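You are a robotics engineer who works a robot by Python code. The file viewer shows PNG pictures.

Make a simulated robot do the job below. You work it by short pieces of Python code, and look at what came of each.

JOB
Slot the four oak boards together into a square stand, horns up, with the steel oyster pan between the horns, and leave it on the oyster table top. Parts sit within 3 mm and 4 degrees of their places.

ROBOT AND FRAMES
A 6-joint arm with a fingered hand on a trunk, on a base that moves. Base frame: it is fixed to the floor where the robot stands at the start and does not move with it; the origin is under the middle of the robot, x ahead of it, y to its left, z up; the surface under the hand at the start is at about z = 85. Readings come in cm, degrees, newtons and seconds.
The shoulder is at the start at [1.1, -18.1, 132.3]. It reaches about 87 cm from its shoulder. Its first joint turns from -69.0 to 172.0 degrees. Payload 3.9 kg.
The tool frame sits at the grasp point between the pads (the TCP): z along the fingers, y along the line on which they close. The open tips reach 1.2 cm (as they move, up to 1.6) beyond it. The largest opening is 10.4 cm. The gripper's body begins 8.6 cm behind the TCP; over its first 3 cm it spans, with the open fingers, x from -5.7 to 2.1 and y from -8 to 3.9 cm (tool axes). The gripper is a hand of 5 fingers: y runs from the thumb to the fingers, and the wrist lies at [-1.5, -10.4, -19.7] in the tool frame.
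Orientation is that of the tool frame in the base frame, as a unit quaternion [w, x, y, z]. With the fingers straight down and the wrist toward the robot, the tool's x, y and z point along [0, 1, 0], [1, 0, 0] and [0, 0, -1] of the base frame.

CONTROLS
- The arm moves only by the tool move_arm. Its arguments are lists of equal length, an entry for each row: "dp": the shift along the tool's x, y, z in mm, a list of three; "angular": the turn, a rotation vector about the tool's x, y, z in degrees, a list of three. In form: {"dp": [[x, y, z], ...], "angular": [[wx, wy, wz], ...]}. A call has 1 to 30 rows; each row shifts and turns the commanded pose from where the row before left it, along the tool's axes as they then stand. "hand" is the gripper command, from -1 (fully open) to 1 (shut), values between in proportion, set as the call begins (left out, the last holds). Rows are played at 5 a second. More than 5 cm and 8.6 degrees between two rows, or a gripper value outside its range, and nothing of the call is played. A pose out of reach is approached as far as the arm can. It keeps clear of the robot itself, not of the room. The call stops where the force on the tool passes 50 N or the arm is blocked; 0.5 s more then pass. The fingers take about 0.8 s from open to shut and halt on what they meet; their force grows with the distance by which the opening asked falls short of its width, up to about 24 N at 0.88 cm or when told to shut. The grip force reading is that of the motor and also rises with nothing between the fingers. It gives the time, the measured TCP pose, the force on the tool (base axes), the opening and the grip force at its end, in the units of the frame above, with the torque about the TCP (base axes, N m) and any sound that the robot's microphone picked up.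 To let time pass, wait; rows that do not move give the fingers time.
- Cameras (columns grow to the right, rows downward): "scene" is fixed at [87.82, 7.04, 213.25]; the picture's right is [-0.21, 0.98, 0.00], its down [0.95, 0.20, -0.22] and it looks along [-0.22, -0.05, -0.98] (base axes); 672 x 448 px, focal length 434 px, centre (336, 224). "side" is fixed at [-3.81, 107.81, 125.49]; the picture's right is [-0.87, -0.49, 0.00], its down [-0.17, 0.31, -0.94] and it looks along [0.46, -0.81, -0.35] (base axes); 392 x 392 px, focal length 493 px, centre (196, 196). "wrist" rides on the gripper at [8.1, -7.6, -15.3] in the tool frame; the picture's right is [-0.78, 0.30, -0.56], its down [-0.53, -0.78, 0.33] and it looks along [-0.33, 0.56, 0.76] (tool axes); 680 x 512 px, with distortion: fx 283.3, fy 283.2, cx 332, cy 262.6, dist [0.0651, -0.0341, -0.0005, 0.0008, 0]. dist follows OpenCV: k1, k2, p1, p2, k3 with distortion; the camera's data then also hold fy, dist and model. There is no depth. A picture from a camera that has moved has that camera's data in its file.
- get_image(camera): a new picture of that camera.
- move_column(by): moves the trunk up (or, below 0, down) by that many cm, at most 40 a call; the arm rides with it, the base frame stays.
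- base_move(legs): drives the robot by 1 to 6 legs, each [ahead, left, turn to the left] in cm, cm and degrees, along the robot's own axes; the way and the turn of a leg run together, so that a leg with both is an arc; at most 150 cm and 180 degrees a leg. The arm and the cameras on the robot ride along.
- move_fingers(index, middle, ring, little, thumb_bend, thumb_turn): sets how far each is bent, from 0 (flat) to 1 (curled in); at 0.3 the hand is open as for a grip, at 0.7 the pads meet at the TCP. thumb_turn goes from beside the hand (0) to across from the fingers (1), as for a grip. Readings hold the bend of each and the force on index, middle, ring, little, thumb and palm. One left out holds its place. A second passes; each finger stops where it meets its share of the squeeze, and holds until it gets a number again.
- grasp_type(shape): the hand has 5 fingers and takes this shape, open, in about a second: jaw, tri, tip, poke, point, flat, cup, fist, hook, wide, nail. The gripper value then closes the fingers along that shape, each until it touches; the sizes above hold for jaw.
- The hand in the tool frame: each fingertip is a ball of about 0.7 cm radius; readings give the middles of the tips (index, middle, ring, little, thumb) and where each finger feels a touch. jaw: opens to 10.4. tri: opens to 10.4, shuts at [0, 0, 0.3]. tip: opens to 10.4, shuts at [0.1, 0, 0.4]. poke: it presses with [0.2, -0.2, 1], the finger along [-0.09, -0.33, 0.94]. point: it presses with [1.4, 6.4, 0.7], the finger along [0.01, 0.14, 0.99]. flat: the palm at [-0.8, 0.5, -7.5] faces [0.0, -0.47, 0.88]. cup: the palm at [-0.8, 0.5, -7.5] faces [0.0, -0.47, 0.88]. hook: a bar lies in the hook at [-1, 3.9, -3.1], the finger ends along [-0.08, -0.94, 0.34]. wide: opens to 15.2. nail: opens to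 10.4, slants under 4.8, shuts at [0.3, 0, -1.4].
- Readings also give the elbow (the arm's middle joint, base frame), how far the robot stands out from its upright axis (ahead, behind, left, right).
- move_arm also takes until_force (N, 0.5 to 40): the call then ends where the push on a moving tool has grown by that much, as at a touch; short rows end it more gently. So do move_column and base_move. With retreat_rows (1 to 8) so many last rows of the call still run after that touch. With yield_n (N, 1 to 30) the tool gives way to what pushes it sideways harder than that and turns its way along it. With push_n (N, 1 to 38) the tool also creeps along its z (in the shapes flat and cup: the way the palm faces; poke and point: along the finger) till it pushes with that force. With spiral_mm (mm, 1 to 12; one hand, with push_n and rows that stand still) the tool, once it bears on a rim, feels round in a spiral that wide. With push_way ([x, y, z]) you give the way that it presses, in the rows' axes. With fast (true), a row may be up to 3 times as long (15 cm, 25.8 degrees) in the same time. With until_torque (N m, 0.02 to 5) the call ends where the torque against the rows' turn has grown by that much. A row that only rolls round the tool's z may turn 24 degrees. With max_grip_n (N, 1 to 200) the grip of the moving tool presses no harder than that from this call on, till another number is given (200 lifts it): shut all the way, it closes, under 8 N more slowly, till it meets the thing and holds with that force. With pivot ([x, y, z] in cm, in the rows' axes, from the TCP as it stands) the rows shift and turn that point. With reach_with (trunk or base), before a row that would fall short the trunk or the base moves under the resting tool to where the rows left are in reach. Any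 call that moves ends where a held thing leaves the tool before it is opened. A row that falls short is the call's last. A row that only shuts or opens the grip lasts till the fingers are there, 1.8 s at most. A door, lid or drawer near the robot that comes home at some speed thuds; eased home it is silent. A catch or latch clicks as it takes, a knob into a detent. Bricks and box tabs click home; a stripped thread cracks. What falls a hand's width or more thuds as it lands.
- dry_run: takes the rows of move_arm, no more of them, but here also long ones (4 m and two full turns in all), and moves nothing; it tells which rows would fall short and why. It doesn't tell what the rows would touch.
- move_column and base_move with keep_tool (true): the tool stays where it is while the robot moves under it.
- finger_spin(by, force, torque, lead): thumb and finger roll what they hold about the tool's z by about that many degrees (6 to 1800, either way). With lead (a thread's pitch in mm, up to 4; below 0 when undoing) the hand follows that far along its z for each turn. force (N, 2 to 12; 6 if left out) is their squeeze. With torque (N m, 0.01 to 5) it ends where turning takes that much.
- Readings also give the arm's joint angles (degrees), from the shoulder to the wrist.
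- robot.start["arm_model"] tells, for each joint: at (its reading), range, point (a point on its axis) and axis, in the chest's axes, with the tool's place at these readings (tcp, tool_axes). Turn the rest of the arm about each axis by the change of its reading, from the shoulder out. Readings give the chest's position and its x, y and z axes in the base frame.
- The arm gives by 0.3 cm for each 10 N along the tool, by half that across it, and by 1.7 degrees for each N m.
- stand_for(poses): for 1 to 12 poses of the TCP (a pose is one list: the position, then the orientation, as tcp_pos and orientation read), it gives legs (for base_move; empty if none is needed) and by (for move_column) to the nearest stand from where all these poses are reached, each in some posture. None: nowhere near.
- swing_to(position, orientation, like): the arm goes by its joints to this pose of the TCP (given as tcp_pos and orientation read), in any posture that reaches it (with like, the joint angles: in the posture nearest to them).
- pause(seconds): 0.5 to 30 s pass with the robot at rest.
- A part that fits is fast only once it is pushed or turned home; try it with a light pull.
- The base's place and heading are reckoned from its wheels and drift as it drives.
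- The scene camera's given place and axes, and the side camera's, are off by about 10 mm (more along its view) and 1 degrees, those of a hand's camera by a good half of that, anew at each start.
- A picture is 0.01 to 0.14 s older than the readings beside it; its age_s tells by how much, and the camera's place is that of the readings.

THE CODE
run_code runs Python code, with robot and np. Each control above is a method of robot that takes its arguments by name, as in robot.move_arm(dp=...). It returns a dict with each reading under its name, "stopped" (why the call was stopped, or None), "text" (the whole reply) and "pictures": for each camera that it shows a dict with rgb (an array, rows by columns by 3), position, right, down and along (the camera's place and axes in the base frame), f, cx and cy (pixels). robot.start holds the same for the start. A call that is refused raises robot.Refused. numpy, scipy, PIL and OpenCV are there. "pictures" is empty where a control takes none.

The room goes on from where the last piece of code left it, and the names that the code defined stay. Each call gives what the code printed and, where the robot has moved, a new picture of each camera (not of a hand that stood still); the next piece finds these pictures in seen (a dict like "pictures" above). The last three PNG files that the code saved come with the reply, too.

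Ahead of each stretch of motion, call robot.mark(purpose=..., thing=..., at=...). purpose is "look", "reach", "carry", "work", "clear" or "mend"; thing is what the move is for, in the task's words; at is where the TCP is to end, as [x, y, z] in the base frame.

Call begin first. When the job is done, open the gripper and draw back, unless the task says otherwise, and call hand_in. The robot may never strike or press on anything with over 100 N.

Request:
begin()

```text
The code runs in /workdir/runs/start0.
t: 0.0
tcp_pos: [47.7, -32.15, 106.54]
orientation: [0.0, 0.706, 0.708, -0.001]
ft_force: [0.3, 0.5, 0.8]
torque: [-0.01, -0.01, 0.02]
finger_gap: 10.35
grasp_force: 0.1
shape: jaw
bend: [0.3, 0.3, 0.3, 0.3, 0.3, 0.97]
finger forces: [0.1, 0.1, 0.1, 0.1, 0.1, 0.1]
fingertips: [[0.58, 5.82, 0.36], [-1.1, 5.85, 0.37], [-2.75, 5.88, -0.09], [-4.23, 5.67, -1.91], [0.01, -5.92, 0.21]]
joint angles: [20.0, 27.0, 0.0, 120.4, 26.0, -100.2, 13.3]
elbow: [13.99, -33.08, 105.38]
trunk travel left (down, up): [-42.5, 3.2]
robot x, y, heading: [0.3, -0.06, 0.2]
stands out: [55.3, 28.4, 28.4, 40.4]
chest position: [-2.73, -0.42, 132.36]
chest axes: [[1.0, 0.0, -0.0042], [0.0, 1.0, 0.0029], [0.0042, -0.0029, 1.0]]
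at 0 s; pictures: scene, wrist, side
```

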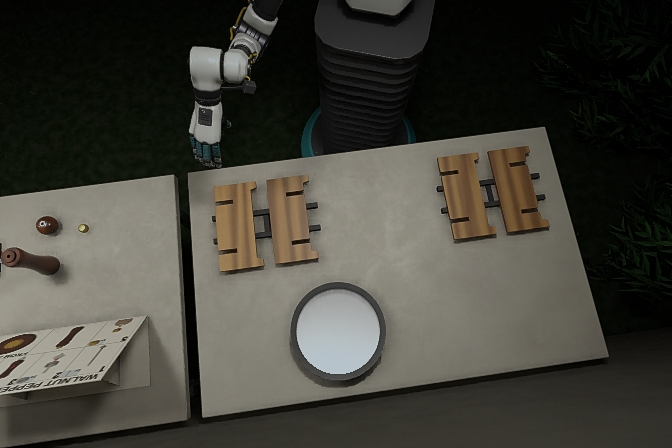

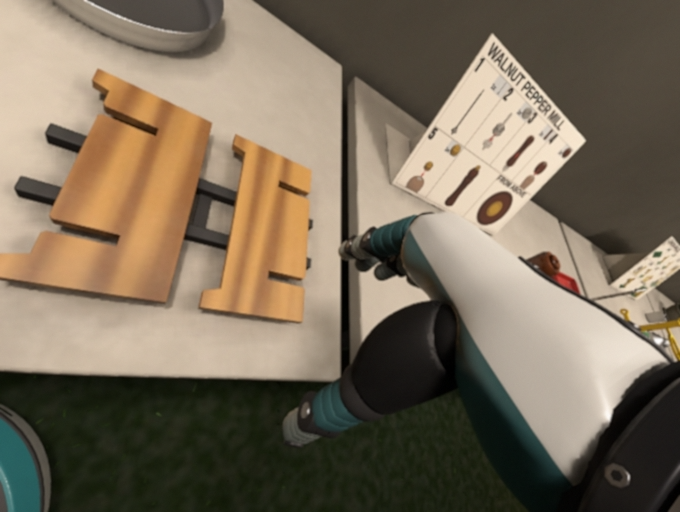

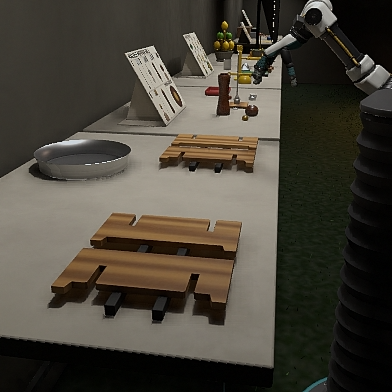

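```python
import numpy as np, cv2, os, json
from PIL import Image
S=robot.start
print(S.keys())
for k,v in S['pictures'].items():
    print(k,{a:(b if a!='rgb' else b.shape) for a,b in v.items()})
print(S['arm_model'])
print(S['text'])
def crop(img,box,scale,name):
    im=Image.fromarray(img).crop(box)
    im=im.resize((int(im.width*scale),int(im.height*scale)),Image.BICUBIC)
    im.save(name)
sc=S['pictures']['scene']['rgb']
crop(sc,(190,150,410,400),5,'a.png')
crop(sc,(420,120,580,260),7,'b.png')
crop(S['pictures']['side']['rgb'],(20,110,290,340),4.5,'c.png')
print(os.getcwd())
```

```text
dict_keys(['stopped', 'text', 't', 'tcp_pos', 'orientation', 'ft_force', 'torque', 'finger_gap', 'grasp_force', 'shape', 'bend', 'finger forces', 'fingertips', 'joint angles', 'elbow', 'trunk travel left (down, up)', 'robot x, y, heading', 'stands out', 'chest position', 'chest axes', 'pictures', 'arm_model'])
scene {'position': array([ 87.82,   7.04, 213.25]), 'right': array([-0.2064,  0.9785,  0.    ]), 'down': array([ 0.9543,  0.2013, -0.2208]), 'along': array([-0.216 , -0.0456, -0.9753]), 'f': 434.5, 'cx': 336.0, 'cy': 224.0, 'age_s': 0.025, 'rgb': (448, 672, 3)}
wrist {'position': array([ 39.99, -24.14, 121.74]), 'right': array([ 0.2966, -0.7756,  0.5572]), 'down': array([-0.7766, -0.5356, -0.332 ]), 'along': array([ 0.5559, -0.3342, -0.7612]), 'f': 283.3, 'cx': 332.0, 'cy': 262.6, 'fy': 283.2, 'dist': array([ 0.0651, -0.0341, -0.0005,  0.0008,  0.    ]), 'model': 'radial', 'age_s': 0.033, 'rgb': (512, 680, 3)}
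side {'position': array([ -3.81, 107.81, 125.49]), 'right': array([-0.8696, -0.4938,  0.    ]), 'down': array([-0.1749,  0.3081, -0.9351]), 'along': array([ 0.4618, -0.8132, -0.3543]), 'f': 493.4, 'cx': 196.0, 'cy': 196.0, 'age_s': 0.035, 'rgb': (392, 392, 3)}
{'at': [19.97, 26.96, 0.0, 120.44, 25.97, -100.15, 13.3], 'range': [[-66.0, 170.0], [-23.0, 147.0], [0.0, 0.0], [2.0, 144.0], [-164.0, 164.0], [-115.0, 115.0], [-172.0, 172.0]], 'point': [[3.91, -10.77, 0.14], [3.91, -17.74, 0.16], [6.94, -22.27, -8.14], [16.81, -32.83, -26.49], [25.37, -31.75, -21.16], [40.02, -32.98, -5.45], [43.35, -33.0, -9.83]], 'axis': [[0.0, -1.0, 0.0029], [-0.9397, -0.001, -0.3421], [0.0, 0.0, 0.0], [-0.1551, -0.8901, 0.4286], [0.6557, 0.2318, 0.7186], [0.1842, -0.9721, 0.1455], [0.6052, -0.0045, -0.7961]], 'slides': [False, False, False, False, False, False, False], 'tcp': [50.55, -31.59, -25.14], 'tool_axes': [[-0.001, 1.0, -0.0065], [1.0, 0.0011, 0.0042], [0.0042, -0.0065, -1.0]]}
t: 0.0
tcp_pos: [47.7, -32.15, 106.54]
orientation: [0.0, 0.706, 0.708, -0.001]
ft_force: [0.3, 0.5, 0.8]
torque: [-0.01, -0.01, 0.02]
finger_gap: 10.35
grasp_force: 0.1
shape: jaw
bend: [0.3, 0.3, 0.3, 0.3, 0.3, 0.97]
finger forces: [0.1, 0.1, 0.1, 0.1, 0.1, 0.1]
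fingertips: [[0.58, 5.82, 0.36], [-1.1, 5.85, 0.37], [-2.75, 5.88, -0.09], [-4.23, 5.67, -1.91], [0.01, -5.92, 0.21]]
joint angles: [20.0, 27.0, 0.0, 120.4, 26.0, -100.2, 13.3]
elbow: [13.99, -33.08, 105.38]
trunk travel left (down, up): [-42.5, 3.2]
robot x, y, heading: [0.3, -0.06, 0.2]
stands out: [55.3, 28.4, 28.4, 40.4]
chest position: [-2.73, -0.42, 132.36]
chest axes: [[1.0, 0.0, -0.0042], [0.0, 1.0, 0.0029], [0.0042, -0.0029, 1.0]]
/workdir/runs/start0
at 0 s; pictures: a.png, b.png, c.png
```

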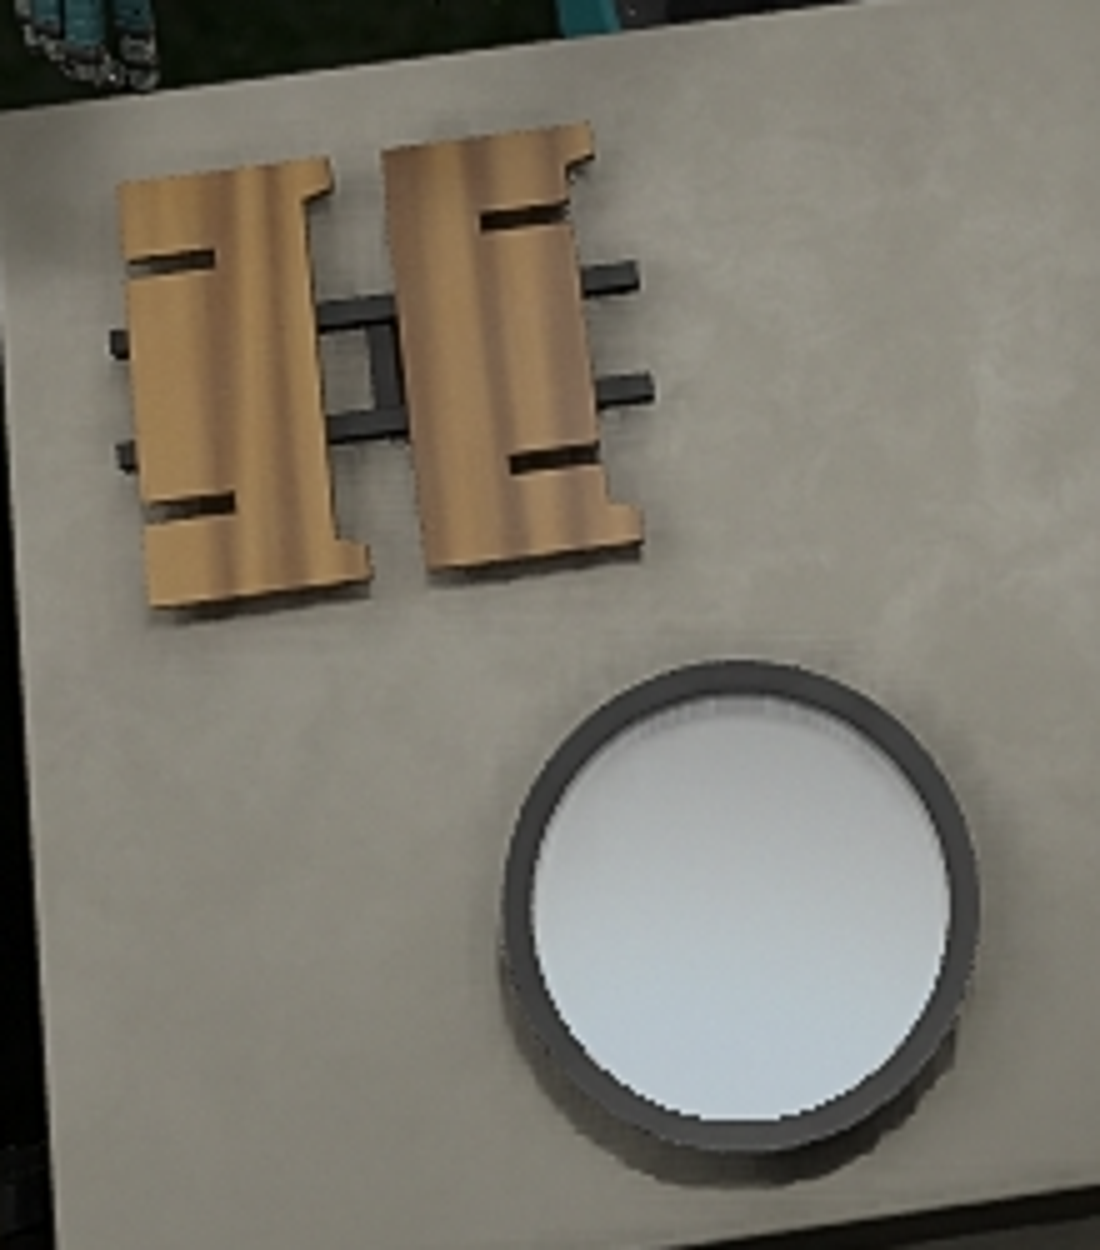

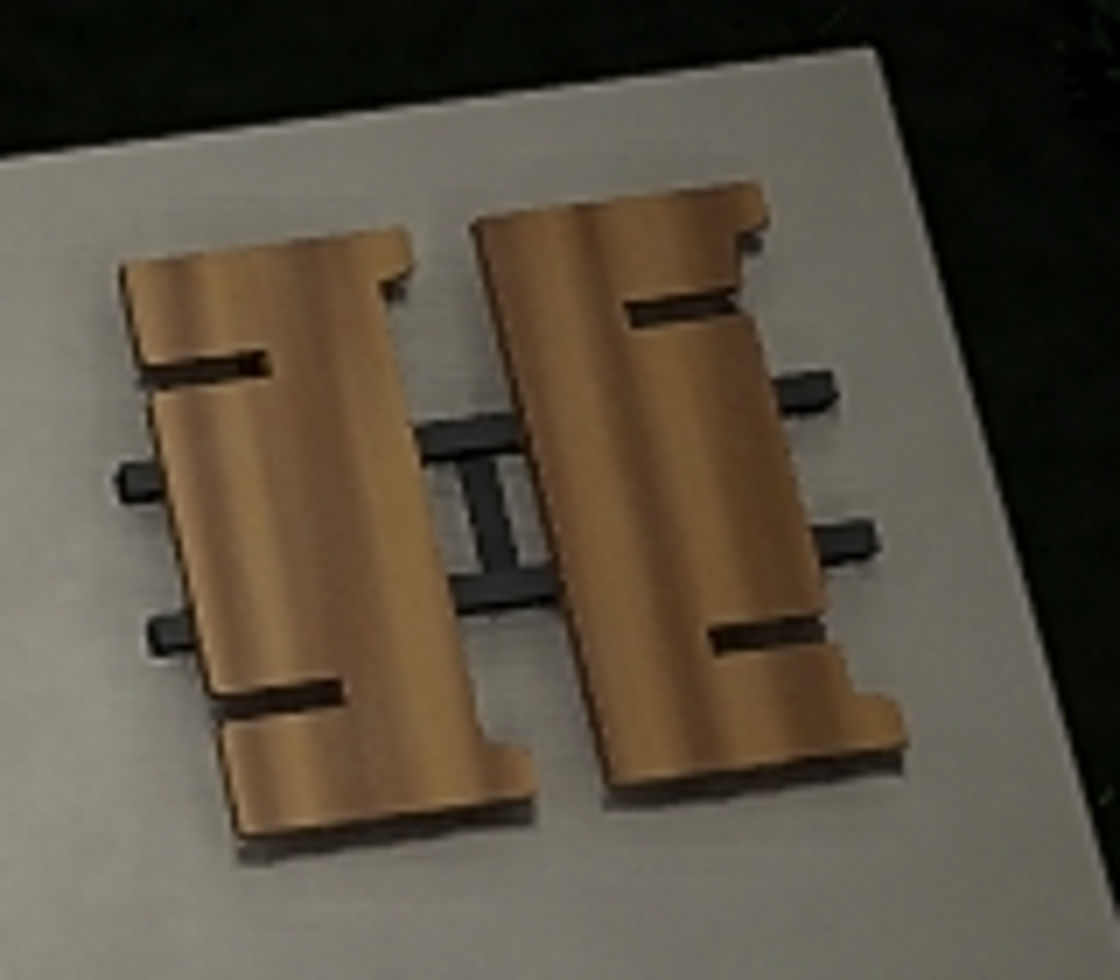

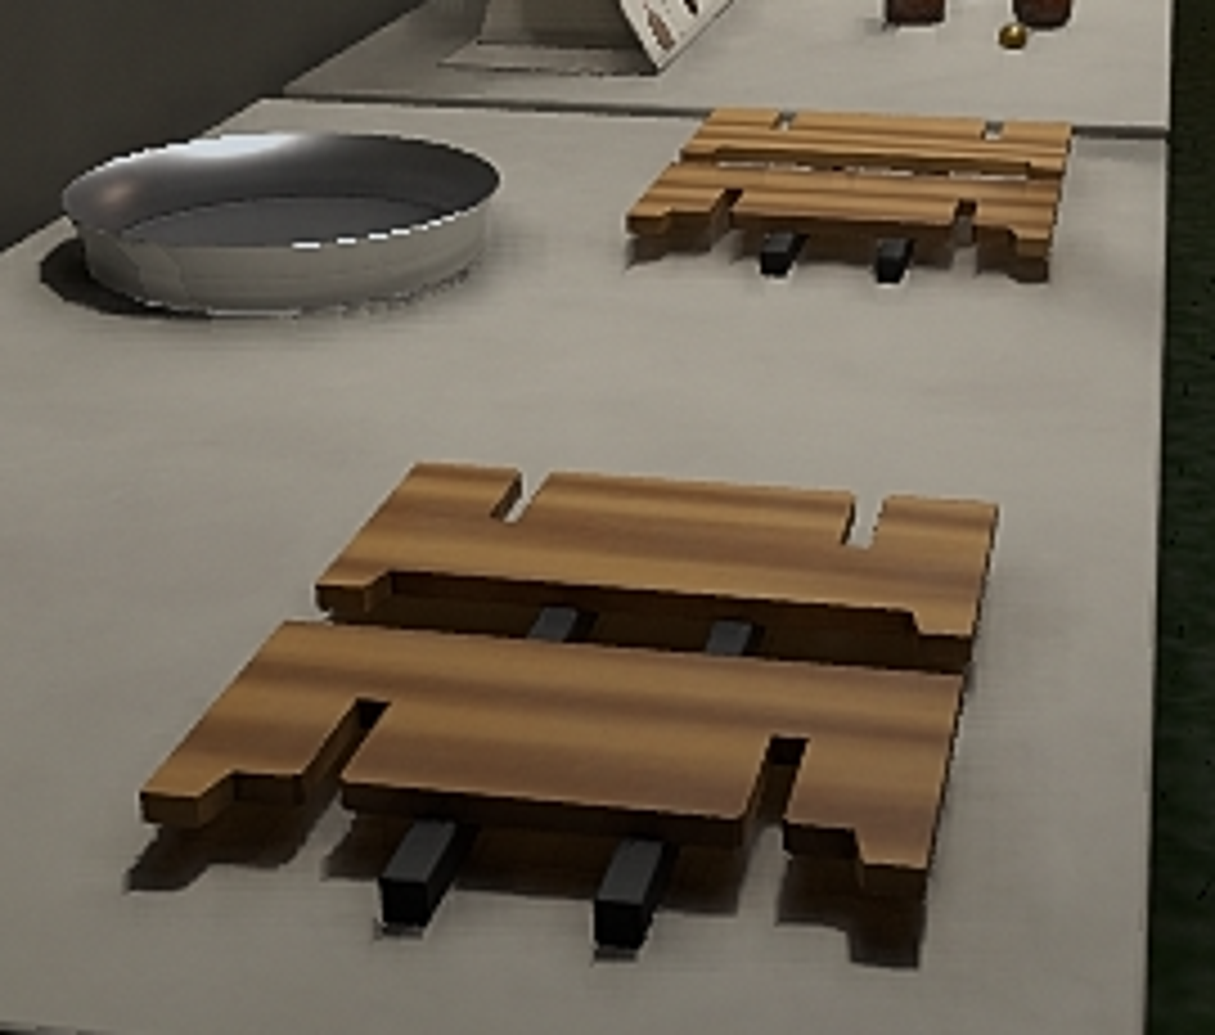

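```python
from scipy.spatial.transform import Rotation as Rot
from scipy.optimize import least_squares
def camR(p): 
    M=np.array([p['right'],p['down'],p['along']],float)
    u,s,vt=np.linalg.svd(M); return u@vt
def ray(p,uv):
    uv=np.atleast_2d(np.array(uv,float))
    K=np.array([[p['f'],0,p['cx']],[0,p.get('fy',p['f']),p['cy']],[0,0,1.]])
    d=p.get('dist',None)
    if d is not None:
        n=cv2.undistortPointsIter(uv.reshape(-1,1,2),K,np.array(d),None,None,(3,50,1e-9)).reshape(-1,2) if hasattr(cv2,'undistortPointsIter') else cv2.undistortPoints(uv.reshape(-1,1,2),K,np.array(d)).reshape(-1,2)
    else:
        n=(uv-[p['cx'],p['cy']])/p['f']
    r=np.c_[n,np.ones(len(n))]@camR(p)
    return r/np.linalg.norm(r,axis=1,keepdims=True)
def onz(p,uv,z):
    r=ray(p,uv); o=np.array(p['position'])
    return o+r*((z-o[2])/r[:,2])[:,None]
def proj(p,X):
    X=np.atleast_2d(np.array(X,float))
    c=(X-np.array(p['position']))@camR(p).T
    x=c[:,0]/c[:,2]; y=c[:,1]/c[:,2]
    d=p.get('dist',None)
    if d is not None:
        k1,k2,p1,p2,k3=d; r2=x*x+y*y
        g=1+k1*r2+k2*r2*r2+k3*r2**3
        x,y=x*g+2*p1*x*y+p2*(r2+2*x*x), y*g+p1*(r2+2*y*y)+2*p2*x*y
    return np.c_[p['f']*x+p['cx'],p.get('fy',p['f'])*y+p['cy']]
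def gridcrop(img,box,scale,name,step=10,pts=None,lines=None,gamma=1.0):
    from PIL import ImageDraw
    if gamma!=1: img=(255*(img/255.)**gamma).astype(np.uint8)
    im=Image.fromarray(img).crop(box)
    im=im.resize((int(im.width*scale),int(im.height*scale)),Image.BICUBIC)
    d=ImageDraw.Draw(im)
    T=lambda u,v:((u+0.5-box[0])*scale,(v+0.5-box[1])*scale)
    if step:
        for u in range((box[0]//step+1)*step,box[2],step):
            x,_=T(u,0); d.line([(x,0),(x,8)],fill=(255,255,0)); d.text((x+2,8),str(u),fill=(255,255,0))
        for v in range((box[1]//step+1)*step,box[3],step):
            _,y=T(0,v); d.line([(0,y),(8,y)],fill=(255,255,0)); d.text((10,y-5),str(v),fill=(255,255,0))
    if pts is not None:
        for u,v in pts:
            x,y=T(u,v); d.ellipse([x-2,y-2,x+2,y+2],outline=(255,0,0))
    if lines is not None:
        for L in lines:
            d.line([T(u,v) for u,v in L],fill=(0,255,255))
    im.save(name)
P0=S['pictures']
gridcrop(P0['wrist']['rgb'],(0,50,340,340),4,'a.png',20)
f=lambda pts,box,s:np.array(pts)/s+np.array(box[:2])-0.5
print(onz(P0['scene'],f([(120,185),(328,157),(370,577),(151,606),(384,151),(588,122),(642,540),(428,570)],(190,150),5),88.5).round(1))
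print(onz(P0['scene'],f([(125,265),(405,228),(537,795),(243,835),(478,220),(760,182),(908,745),(612,785)],(420,120),7),88.5).round(1))
print(onz(P0['scene'],[(188,172),(545,127),(608,357),(202,417)],85).round(1))
print(onz(P0['scene'],[(291,331),(386,331),(338,281.5),(338,380)],89).round(1))
```

```text
[[ 56.5 -37.2  88.5]
 [ 52.2 -25.4  88.5]
 [ 76.3 -16.7  88.5]
 [ 80.6 -28.7  88.5]
 [ 51.1 -22.2  88.5]
 [ 46.8 -10.5  88.5]
 [ 71.   -1.9  88.5]
 [ 75.2 -13.6  88.5]]
[[33.4 27.2 88.5]
 [29.2 38.9 88.5]
 [53.2 47.7 88.5]
 [57.4 35.9 88.5]
 [28.2 41.9 88.5]
 [23.8 53.8 88.5]
 [47.8 62.7 88.5]
 [52.1 50.7 88.5]]
[[ 52.7 -47.4  85. ]
 [ 14.6  59.7  85. ]
 [ 81.3  84.3  85. ]
 [120.3 -23.8  85. ]]
[[ 92.7  -4.7  89. ]
 [ 87.2  21.1  89. ]
 [ 76.6   5.3  89. ]
 [102.6  10.7  89. ]]
at 0 s; pictures: a.png
```

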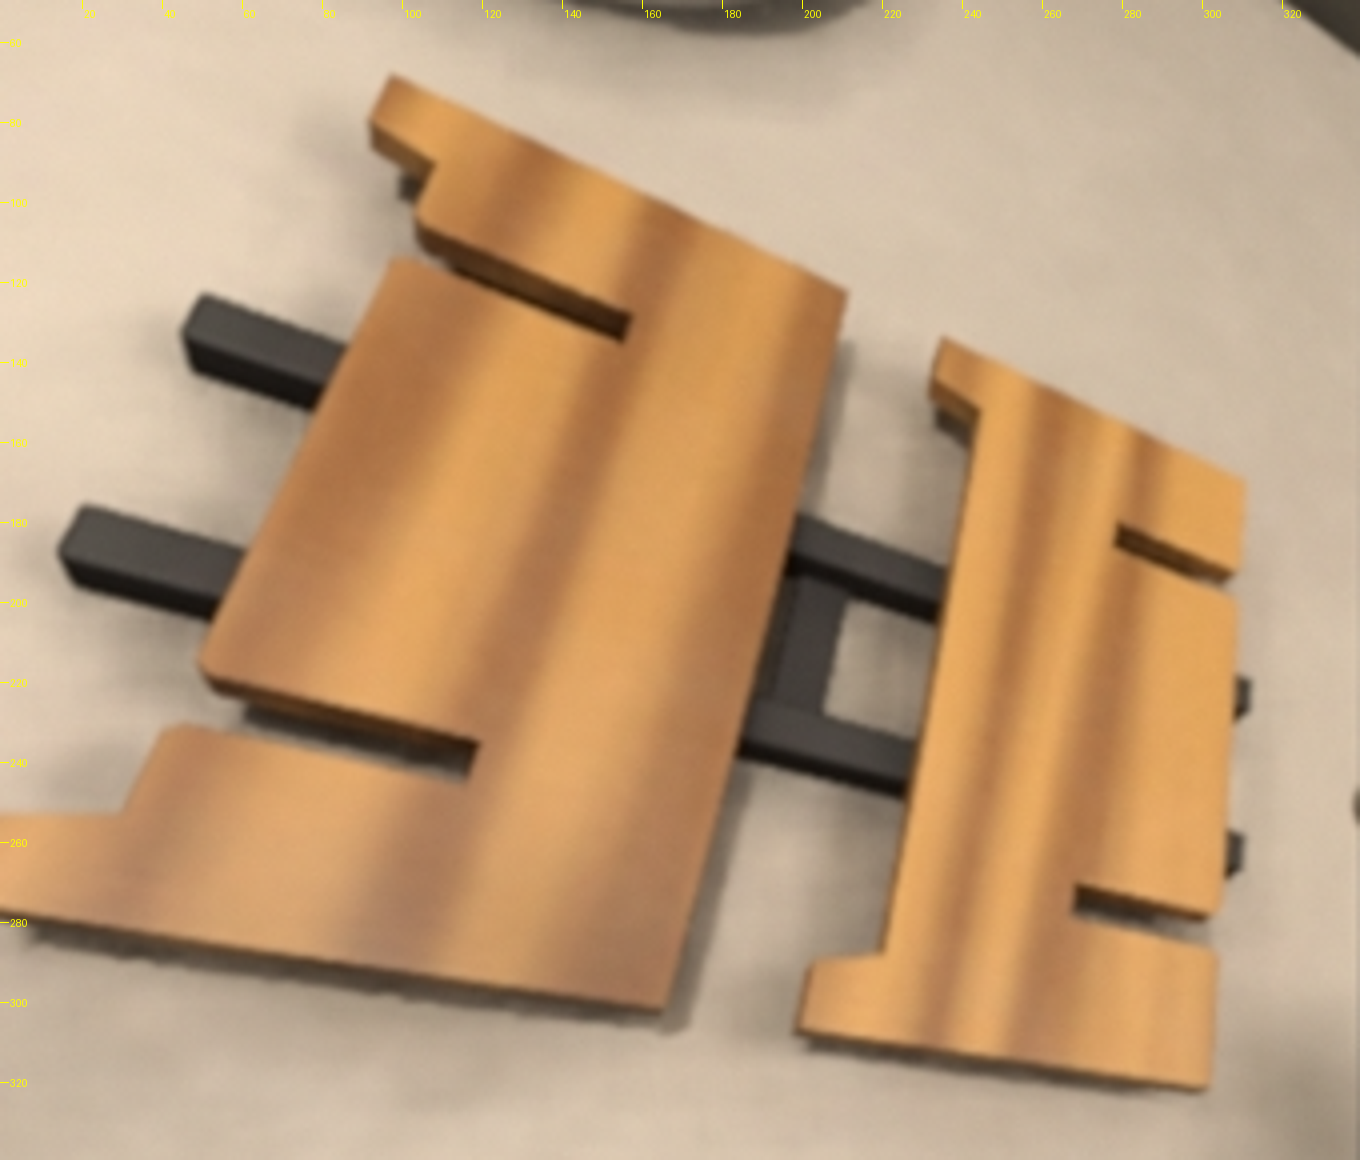

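```python
# board frame: a along length, b from bottom edge toward horns, c normal ; dims in cm
def outline(D,lower):
    L,H,hh,hw,ht,so,sw,sd,ch=[D[k] for k in ['L','H','hh','hw','ht','so','sw','sd','ch']]
    h=L/2; P={}
    for s,n in((-1,'n'),(1,'f')):
        P[n+'bot']=(s*h,0); P[n+'tipo']=(s*h,H+hh); P[n+'tipi']=(s*(h-ht),H+hh); P[n+'base']=(s*(h-hw),H)
        b0=H-sd if lower else sd; bm=H if lower else 0; dd=-1 if lower else 1
        P[n+'so']=(s*(so+sw/2),b0); P[n+'si']=(s*(so-sw/2),b0)
        P[n+'mo']=(s*(so+sw/2+ch),bm); P[n+'mi']=(s*(so-sw/2-ch),bm)
        P[n+'co']=(s*(so+sw/2),bm+dd*ch); P[n+'ci']=(s*(so-sw/2),bm+dd*ch)
    return P
def order(lower):
    if lower: return ['nbot','fbot','ftipo','ftipi','fbase','fmo','fco','fso','fsi','fci','fmi','nmi','nci','nsi','nso','nco','nmo','nbase','ntipi','ntipo']
    return ['nbot','nmo','nco','nso','nsi','nci','nmi','fmi','fci','fsi','fso','fco','fmo','fbot','ftipo','ftipi','fbase','nbase','ntipi','ntipo']
D0=dict(L=25.6,H=10.5,hh=2,hw=2.4,ht=2,so=7.2,sw=1.3,sd=5.2,ch=0.25,T=1.2)
LOW={'U1':False,'L1':True,'U2':False,'L2':True}
def adjcam(p,d):
    q=dict(p); R=camR(p)@Rot.from_rotvec(np.radians(d[3:6])).as_matrix().T
    q['position']=np.array(p['position'])+d[:3]; q['right'],q['down'],q['along']=R; return q
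obs=[]
def add(cam,b,box,s,dct,dz=0):
    for k,v in dct.items(): obs.append((cam,b,k,dz,f([v],box,s)[0]))
add('wrist','L1',(0,50),4,dict(ftipo=(392,73),ftipi=(370,118),fbase=(437,160),fso=(633,315),fsi=(624,343),nsi=(481,742),nso=(470,781),nbase=(123,812),nbot=(663,1012),fbot=(848,291)))
add('wrist','U1',(0,50),4,dict(ftipo=(944,337),ftipi=(930,381),fbase=(980,410),nbase=(884,953),ntipi=(810,962),ntipo=(796,1029),nbot=(1209,1090),fbot=(1247,482),fso=(1118,522),fsi=(1115,545),nsi=(1076,884),nso=(1073,913)))
add('scene','U1',(190,150),5,dict(nbot=(120,185),ntipo=(328,157),ftipo=(370,577),fbot=(151,606),nso=(213,249),nsi=(215,269),fsi=(234,490),fso=(236,511)))
add('scene','L1',(190,150),5,dict(nbot=(384,151),ntipo=(588,122),ftipo=(642,540),fbot=(428,570),nso=(479,212),nsi=(481,232),fsi=(509,455),fso=(511,475)))
add('scene','U2',(420,120),7,dict(nbot=(125,265),ntipo=(405,228),ftipo=(537,795),fbot=(243,835),nso=(266,349),nsi=(271,376),fsi=(340,678),fso=(346,705)))
add('scene','L2',(420,120),7,dict(nbot=(478,220),ntipo=(760,182),ftipo=(908,745),fbot=(612,785),nso=(624,301),nsi=(630,329),fsi=(708,627),fso=(714,655)))
add('side','L2',(20,110),4.5,dict(fbot=(285,621),nbot=(963,677),ntipo=(926,869),ntipi=(862,864),ftipo=(140,793),ftipi=(197,797),fbase=(233,773),nbase=(856,829),fso=(358,699),fsi=(391,702),nsi=(772,736),nso=(808,739)))
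add('side','L2',(20,110),4.5,dict(ntipo=(924,897),ftipo=(142,821)),1)
add('side','U2',(20,110),4.5,dict(fbot=(416,463),nbot=(999,505),ntipo=(973,637),ntipi=(918,633),ftipo=(316,585),ftipi=(364,587),fbase=(391,571),nbase=(913,612)))
add('side','L1',(20,110),4.5,dict(ftipo=(627,213),ntipo=(1050,238)))
add('side','U1',(20,110),4.5,dict(fbot=(714,109),nbot=(1072,125)))
keys=['L','H','hh','hw','ht','so','sw','sd','T']
names=['U1','L1','U2','L2']
def bpose(x,y,yaw,z):
    c,s=np.cos(np.radians(yaw)),np.sin(np.radians(yaw))
    return np.array([x,y,z]),np.array([[c,-s,0],[s,c,0],[0,0,1]])
def unpack(x):
    D=dict(D0); D.update(zip(keys,x[:9])); z=x[9]
    B={n:bpose(*x[10+3*i:13+3*i],z) for i,n in enumerate(names)}
    C={c:adjcam(P0[c],x[22+6*i:28+6*i]) for i,c in enumerate(['scene','side','wrist'])}
    return D,B,C
def res(x):
    D,B,C=unpack(x); r=[]
    for cam,b,k,dz,uv in obs:
        a=outline(D,LOW[b])[k]; o,R=B[b]
        r+=list((proj(C[cam],o+R@[a[0],a[1],-dz*D['T']])[0]-uv)/0.5)
    r+=list(x[22:34]/1.0)+list(x[34:40]/0.55)
    return np.array(r)
x0=np.r_[[D0[k] for k in keys],88.5,68.5,-33,19.7,63,-18,19.7,45.4,31.5,19.7,40,46.3,19.7,np.zeros(18)]
sol=least_squares(res,x0,loss='soft_l1'); x=sol.x
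sd=np.sqrt(np.diag(np.linalg.inv(sol.jac.T@sol.jac)))
print(dict(zip(keys,x[:9].round(2))),x[9].round(2),sd[:10].round(2)); print(x[10:22].reshape(4,3).round(2)); print(x[22:].reshape(3,6).round(2)); print(np.sqrt(np.mean(sol.fun**2))*0.5)
D,B,C=unpack(x)
def tri(cs,uvs):
    A=np.zeros((3,3));b=np.zeros(3)
    for c,uv in zip(cs,uvs):
        r=ray(c,uv)[0];M=np.eye(3)-np.outer(r,r);A+=M;b+=M@np.array(c['position'])
    return np.linalg.solve(A,b)
print('table corner near-left', tri([C['scene'],C['side']],[(545,127),(273,367)]))
print('table corner near-right', tri([C['scene'],C['side'],C['wrist']],[(188,172),f([(1168,141)],(20,110),4.5)[0],(341,380)]))
print('table corner far-right', tri([C['scene'],C['side'],C['wrist']],[(202,417),f([(258,99)],(20,110),4.5)[0],(342,66)]))
```

```text
{'L': np.float64(25.92), 'H': np.float64(10.91), 'hh': np.float64(1.81), 'hw': np.float64(2.48), 'ht': np.float64(1.99), 'so': np.float64(7.47), 'sw': np.float64(1.17), 'sd': np.float64(5.45), 'T': np.float64(1.06)} 88.08 [0.18 0.09 0.04 0.04 0.04 0.06 0.04 0.05 0.07 0.62]
[[ 65.92 -33.54  19.76]
 [ 60.57 -18.56  19.87]
 [ 42.67  31.31  19.79]
 [ 37.31  46.32  19.7 ]]
[[ 0.03 -0.01 -0.31 -0.18  1.12 -0.1 ]
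 [-0.28  0.08  0.82 -0.3   0.34 -0.58]
 [ 0.07 -0.02 -0.1  -0.04 -0.01  0.02]]
0.32061749139361073
table corner near-left [11.52580206 59.74667889 84.98809523]
table corner near-right [ 50.06826817 -48.01965283  85.22248623]
table corner far-right [117.59849488 -23.98237744  85.01931533]
at 0 s; pictures: none, as the robot has not moved
```

```python
gridcrop(P0['scene']['rgb'],(170,0,300,180),6,'a.png',10,gamma=0.6)
gridcrop(P0['side']['rgb'],(240,0,392,110),8,'b.png',10,gamma=0.6)
def qR(q): return Rot.from_quat([q[1],q[2],q[3],q[0]]).as_matrix()
def Rq(R):
    q=Rot.from_matrix(R).as_quat(); return [float(q[3]),float(q[0]),float(q[1]),float(q[2])]
R0=qR(S['orientation']); p0=np.array(S['tcp_pos'])
tips=np.array(S['fingertips'])@R0.T+p0
gridcrop(P0['wrist']['rgb'],(260,180,680,512),3,'c.png',20,pts=proj(P0['wrist'],tips),gamma=0.7)
print(proj(P0['wrist'],tips))
# rails
for nm,pts in dict(r1=[(205,293),(181,330),(345,345),(803,514),(790,552),(948,570),(937,606),(1250,678)],r2=[(84,505),(58,546),(247,550),(753,700),(738,740),(918,740),(912,778),(1243,833)],cross=[(848,600),(825,712),(797,590),(774,700)]).items():
    X=onz(C['wrist'],f(pts,(0,50),4),x[9]-D['T']); o,R=B['L1']; print(nm,((X-o)@R)[:,:2].round(2).tolist())
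print(((B['U1'][0]-B['L1'][0])@B['L1'][1]))
```

```text
[[346.121034   244.88549884]
 [362.30421439 256.39958738]
 [381.44540489 265.24852877]
 [411.56381369 269.90210035]
 [297.83157404 412.2375418 ]]
r1 [[4.04, 14.24], [2.69, 14.29], [4.02, 11.3], [4.06, -0.29], [2.47, -0.19], [3.98, -4.99], [2.39, -4.84], [4.14, -17.16]]
r2 [[-2.94, 14.26], [-4.16, 14.31], [-2.89, 11.25], [-3.06, -0.21], [-4.48, -0.09], [-2.82, -5.02], [-4.21, -5.05], [-2.81, -17.2]]
cross [[1.45, -2.13], [-2.77, -2.18], [1.18, -0.64], [-2.86, -0.75]]
[ -0.05245519 -15.90565721   0.        ]
at 0 s; pictures: a.png, b.png, c.png
```

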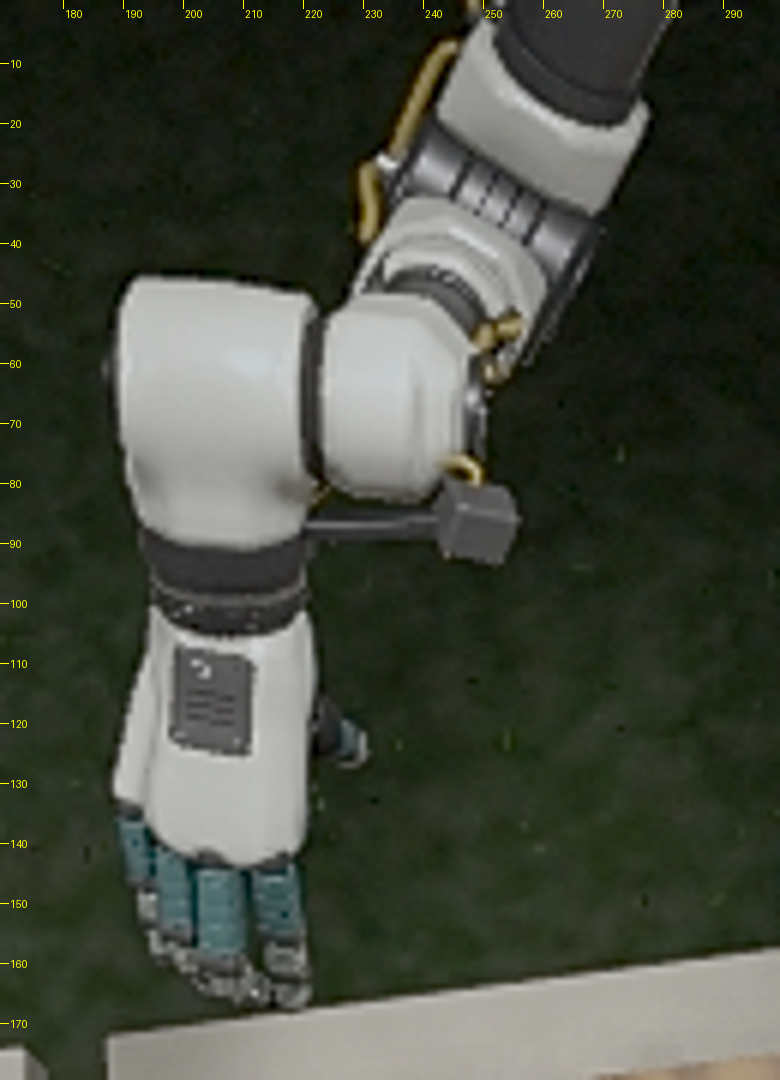

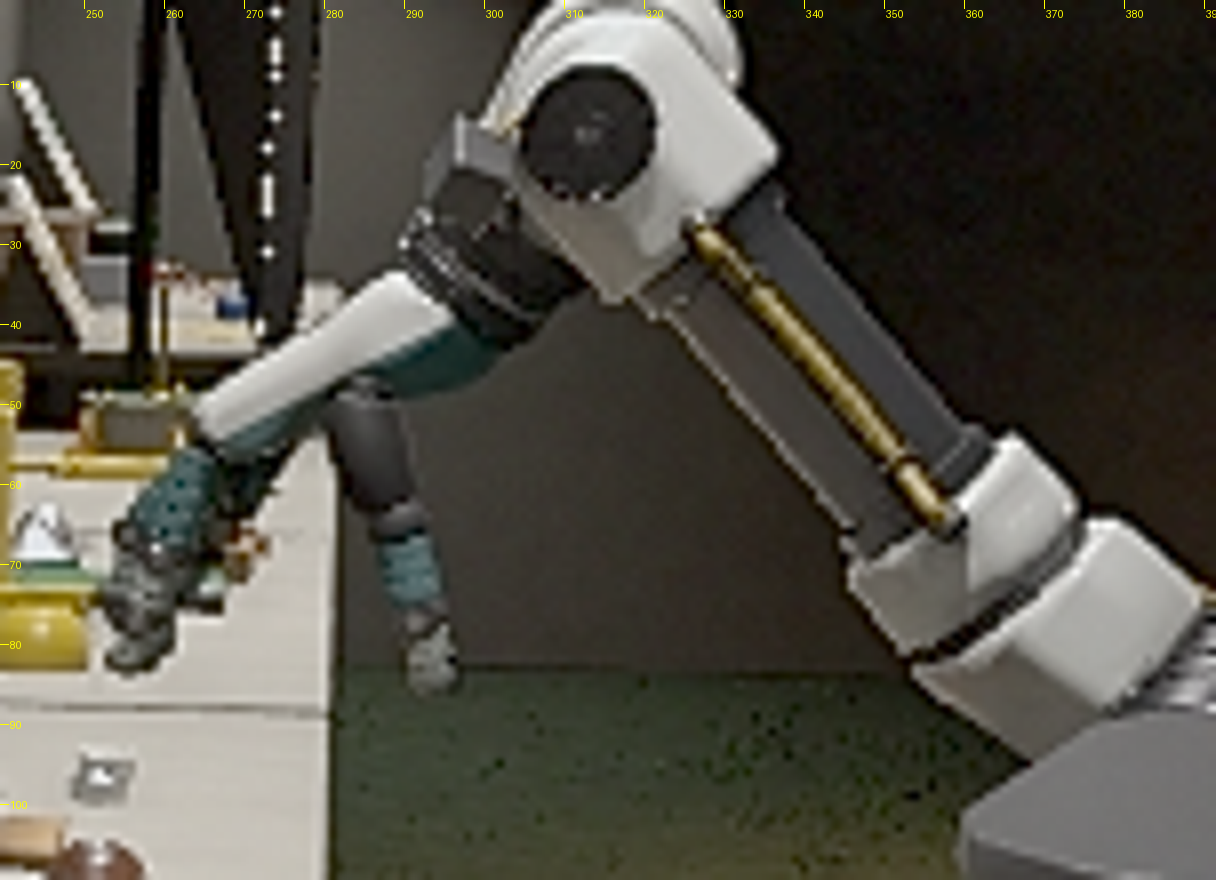

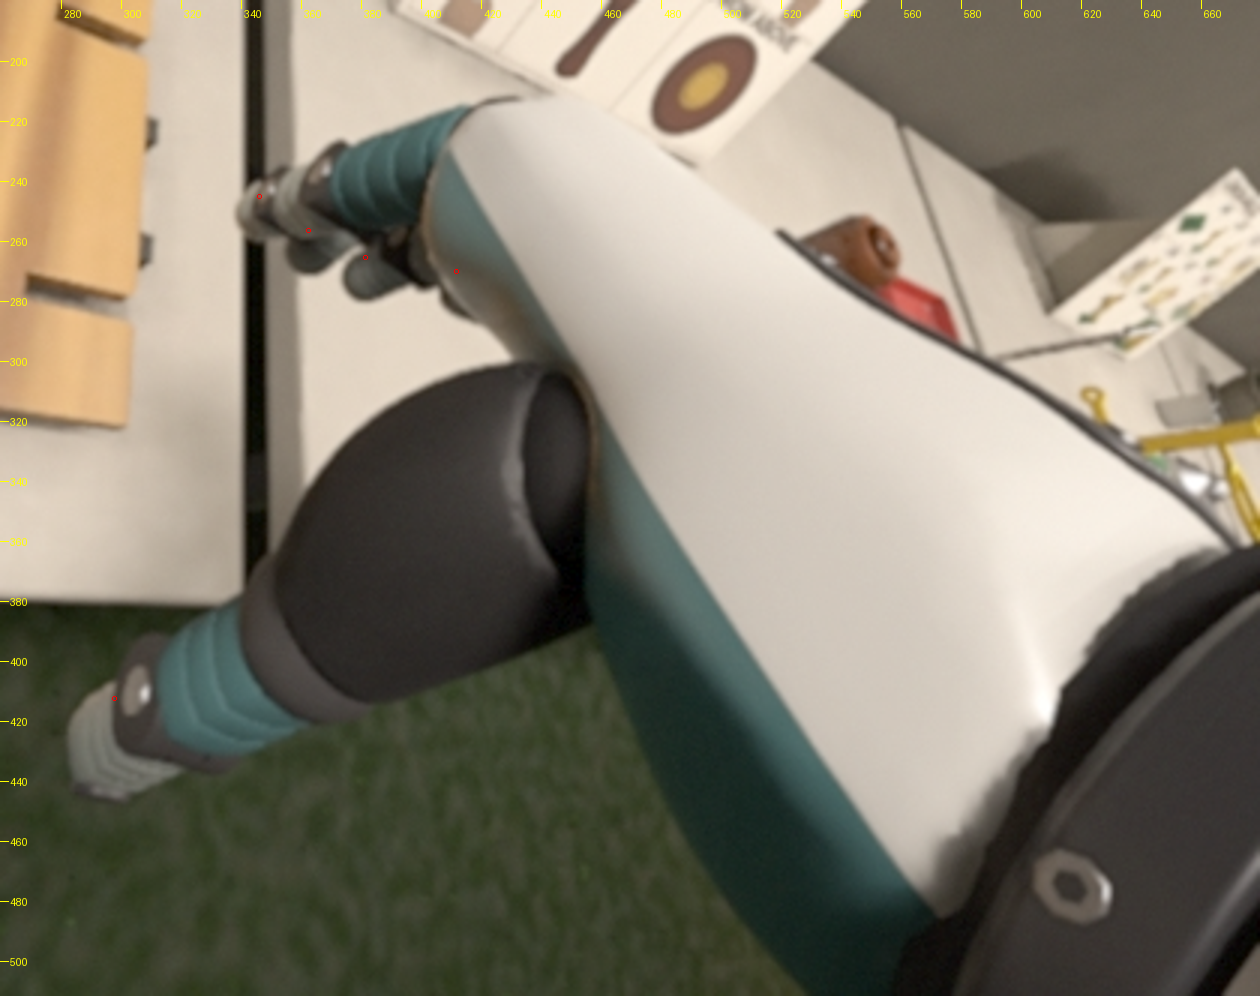

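```python
import time
AM=S['arm_model']; JA=np.array(AM['at']); JP=np.array(AM['point']); JX=np.array(AM['axis']); JR=np.array(AM['range'])
T0=np.eye(4); T0[:3,:3]=np.array(AM['tool_axes']).T; T0[:3,3]=AM['tcp']
u_,s_,vt_=np.linalg.svd(T0[:3,:3]); T0[:3,:3]=u_@vt_
def HT(R,p):
    T=np.eye(4);T[:3,:3]=R;T[:3,3]=p;return T
def fk(q,pts=False):
    T=np.eye(4); P=[];A=[]
    for i in range(7):
        P.append(T[:3,:3]@JP[i]+T[:3,3]);A.append(T[:3,:3]@JX[i])
        if i==2: continue
        R=Rot.from_rotvec(JX[i]/np.linalg.norm(JX[i])*np.radians(q[i]-JA[i])).as_matrix()
        T=T@HT(R,JP[i]-R@JP[i])
    return (T@T0,np.array(P),np.array(A)) if pts else T@T0
def chestT(r): return HT(np.array(r['chest axes']).T,r['chest position'])
print(chestT(S)@fk(S['joint angles']))
IDX=[0,1,3,4,5,6]
def ik(Tc,Tt,q0):
    Tl=np.linalg.inv(Tc)@Tt
    def r(z):
        q=np.zeros(7);q[IDX]=z;T=fk(q)
        return np.r_[T[:3,3]-Tl[:3,3],20*Rot.from_matrix(T[:3,:3]@Tl[:3,:3].T).as_rotvec()]
    s=least_squares(r,np.clip(np.array(q0)[IDX],JR[IDX,0]+.1,JR[IDX,1]-.1),bounds=(JR[IDX,0],JR[IDX,1]),max_nfev=60)
    q=np.zeros(7);q[IDX]=s.x;return q,np.linalg.norm(s.fun)
# pan: rim points
rim_s=f([(62,200),(100,166),(150,149),(250,133),(360,133),(450,150),(500,178),(470,208),(400,232),(305,246),(200,246),(110,233)],(20,110),4.5)
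rim_c=f([(502,905),(740,659),(979,905),(740,1151),(572,732),(908,732),(572,1079),(910,1078)],(190,150),5)
def r(z):
    out=[]
    for cam,pp in (('side',rim_s),('scene',rim_c)):
        t=np.linspace(0,2*np.pi,1500); c=proj(C[cam],np.c_[z[0]+z[3]*np.cos(t),z[1]+z[3]*np.sin(t),z[2]+0*t])
        out+=[np.min(np.linalg.norm(c-p,axis=1)) for p in pp]
    return out
s=least_squares(r,[87,8,89,13],diff_step=1e-3); print(s.x,np.round(s.fun,1))
gridcrop(P0['side']['rgb'],(20,130,140,190),10,'a.png',10,gamma=0.8)
gridcrop(P0['wrist']['rgb'],(30,0,250,80),6,'b.png',10)
```

```text
[[-7.84585580e-04  1.00000795e+00 -1.06497699e-03  4.77085154e+01]
 [ 9.99996055e-01  7.68175166e-04 -3.96366759e-03 -3.19686734e+01]
 [-3.96288100e-03 -1.06808263e-03 -1.00000460e+00  1.06916588e+02]
 [ 0.00000000e+00  0.00000000e+00  0.00000000e+00  1.00000000e+00]]
[87.15199554  7.42949643 89.6869669  13.13067286] [0.4 0.1 0.4 0.6 0.2 0.8 0.1 0.3 0.1 0.2 0.2 0.2 0.  0.2 0.2 0.2 0.2 0.1
 0.1 0.2]
at 0 s; pictures: a.png, b.png
```

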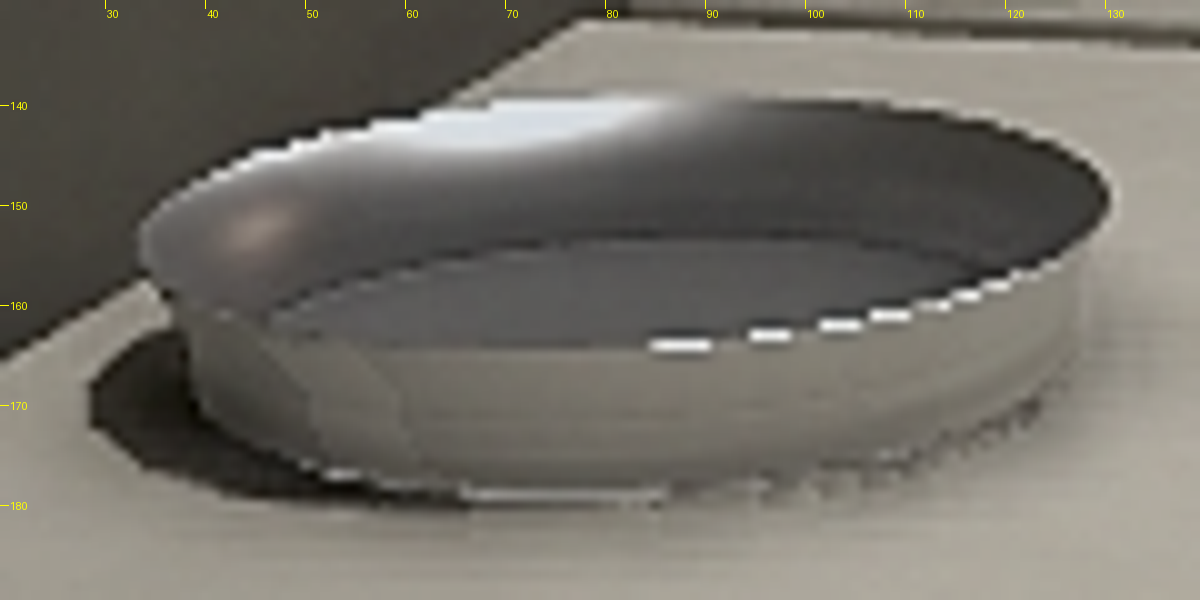

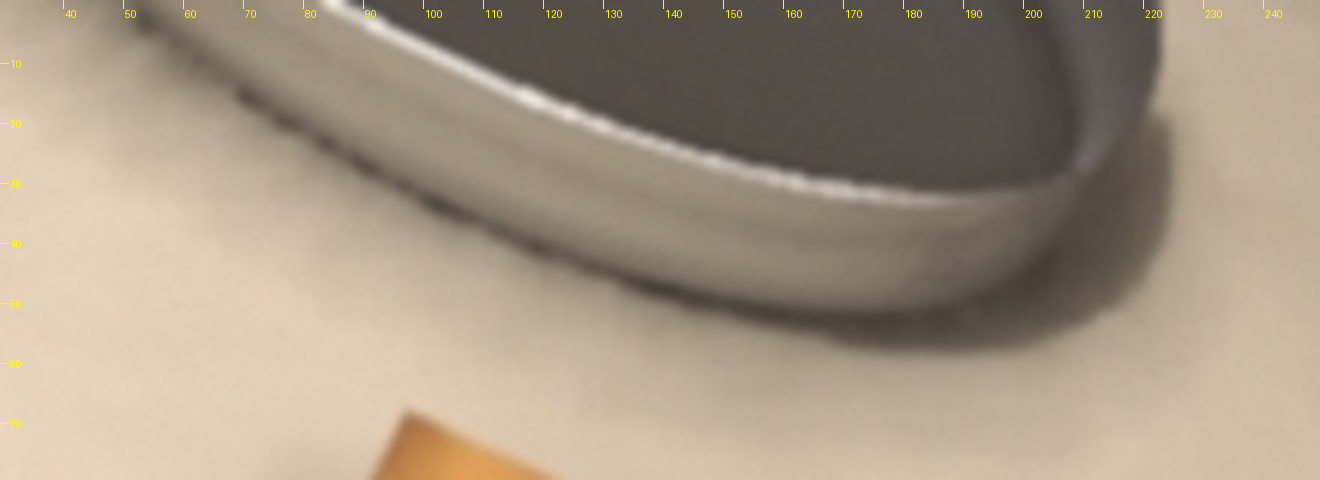

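```python
YAW=19.78
RT=Rot.from_euler('z',YAW,degrees=True).as_matrix(); U,V,Z=RT.T
def W(u,v,z): return RT@np.array([u,v,z],float)
def uvz(p): return np.array(p)@RT
def Rpick(th):
    s,c=np.sin(np.radians(th)),np.cos(np.radians(th))
    return np.c_[-U,V*s-Z*c,-V*c-Z*s]
RU=np.c_[V,U,-Z]
for n in names: print(n,uvz(B[n][0]).round(2))
print('pan',uvz([87.15,7.43,89.7]))
Tc0=chestT(S); Tb0=HT(Rot.from_euler('z',0.2,degrees=True).as_matrix(),[0.3,-0.06,0])
def chestAt(u,v,hd,dz=0): return HT(Rot.from_euler('z',hd,degrees=True).as_matrix(),W(u,v,dz))@np.linalg.inv(Tb0)@Tc0
uc,vc=50,-5
poses=dict(L1=HT(Rpick(50),W(50.5,-28,87.5)),U1=HT(Rpick(50),W(50.5,-44,87.5)),L2=HT(Rpick(50),W(50.5,41,87.5)),U2=HT(Rpick(50),W(50.5,25,87.5)),
 pL1=HT(Rpick(90),W(uc,vc-7.5,95)),pL2=HT(Rpick(90),W(uc,vc+7.5,95)),pUn=HT(RU,W(uc-7.5,vc,95)),pUf=HT(RU,W(uc+7.5,vc,95)),pUnh=HT(RU,W(uc-7.5,vc,108)),pUfh=HT(RU,W(uc+7.5,vc,108)),
 panpick=HT(RU,W(72,-22.5,87.5)),panpl=HT(RU,W(uc-12.5,vc,99)))
def report(Tc,ks):
    for k in ks:
        q0=[30,30,0,90,20,-80,-80 if k[0] in 'LU' or k[1]=='L' else 10]
        q,e=ik(Tc,poses[k],q0); T,P,A=fk(q,True); el=Tc[:3,:3]@P[3]+Tc[:3,3]
        print('  ',k,q[IDX].round(0),round(e,1),'elbow',uvz(el).round(0))
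print('start');report(Tc0,['L1','U1','pL1','pL2','pUn','pUf','pUnh','panpick','panpl'])
print('B');report(chestAt(3,42,20),['L2','U2','pL2','pUn','pUf','pUfh','pUnh'])
print('B2');report(chestAt(3,38,0),['L2','U2','pL2','pUn','pUf','pUfh','pUnh'])
print('A2');report(chestAt(5,-5,20),['U1','pUn','pUf','pUfh','pUnh','panpick','panpl'])
```

```text
U1 [ 50.69 -53.87  88.08]
L1 [ 50.71 -37.96  88.08]
U2 [50.75 15.02 88.08]
L2 [50.78 30.96 88.08]
pan [ 84.52244116 -22.50076311  89.7       ]
start
   L1 [ 48. -19.  37. -16. -86. -94.] 0.0 elbow [ 22. -16. 114.]
   U1 [  64.   -4.   10.   -5.  -71. -105.] 1.0 elbow [ 25. -26. 121.]
   pL1 [  45.  -21.   60.   23. -108.  -87.] 0.0 elbow [ 22. -14. 113.]
   pL2 [ 72. -23.   2.  45. -81. -97.] 7.2 elbow [ 27. -15. 126.]
   pUn [ 12. -23. 103.  16. -90. -21.] 12.7 elbow [  8.  -8. 103.]
   pUf [ 47. -23.  48.  10. -69. -12.] 10.4 elbow [ 22. -14. 114.]
   pUnh [  27.  -23.  112.   18. -113.   -8.] 14.2 elbow [ 15. -11. 107.]
   panpick [ 61. -19.   9. -12. -25.   2.] 6.4 elbow [ 26. -17. 120.]
   panpl [   7.  -23.  120.   19. -100.  -20.] 13.5 elbow [  5.  -7. 102.]
B
   L2 [ 43. -23.  45. -10. -96. -72.] 5.2 elbow [ 27.  37. 112.]
   U2 [  28.  -15.   73.  -17. -102.  -86.] 0.0 elbow [ 21.  33. 106.]
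   pL2 [  38.   34.   66.   66. -111.  -91.] 0.0 elbow [ 23.   5. 112.]
   pUn [-33.  83. 109.  45. -30.  42.] 0.7 elbow [  4.  -9. 127.]
   pUf [ 26.  35.  78.  37. -69.  -7.] 0.0 elbow [ 18.   5. 109.]
   pUfh [ 34.  41.  88.  41. -86.  -1.] 0.0 elbow [ 20.   2. 113.]
   pUnh [ -6.  85. 113.  70. -61.  26.] 4.2 elbow [  7.  -9. 129.]
B2
   L2 [ 65. -23.   2.  26. -74. -94.] 17.2 elbow [ 29.  23. 122.]
   U2 [ 66. -23.   2.   2. -76. -87.] 7.5 elbow [ 29.  23. 123.]
   pL2 [  59.    3.   37.   38. -109. -105.] 0.0 elbow [ 25.   9. 118.]
   pUn [ 19.  15. 102.  26. -84. -14.] 0.0 elbow [  7.   8. 103.]
   pUf [ 45.   3.  60.  16. -70. -22.] 0.0 elbow [ 21.  10. 111.]
   pUfh [ 53.   3.  70.  15. -88. -18.] 0.0 elbow [ 23.   9. 115.]
   pUnh [  31.   18.  111.   31. -103.   -7.] 0.0 elbow [ 12.   5. 107.]
A2
   U1 [  26.   14.   78.   10. -103.  -94.] 0.0 elbow [ 22. -31. 105.]
   pUn [  1. -23. 121.   2. -92.  -9.] 10.3 elbow [  9. -10. 102.]
   pUf [ 26. -23.  87. -12. -80.   0.] 6.0 elbow [ 22. -10. 106.]
   pUfh [  39.  -23.   94.  -10. -102.    2.] 7.2 elbow [ 27. -10. 111.]
   pUnh [  17.  -23.  131.    2. -115.   -3.] 11.7 elbow [ 17. -10. 104.]
   panpick [ 44.  -5.  44.  -7. -51.   5.] 0.0 elbow [ 31. -20. 111.]
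   panpl [  -3.  -23.  136.    6. -102.  -10.] 11.8 elbow [  7. -10. 102.]
at 0 s; pictures: none, as the robot has not moved
```

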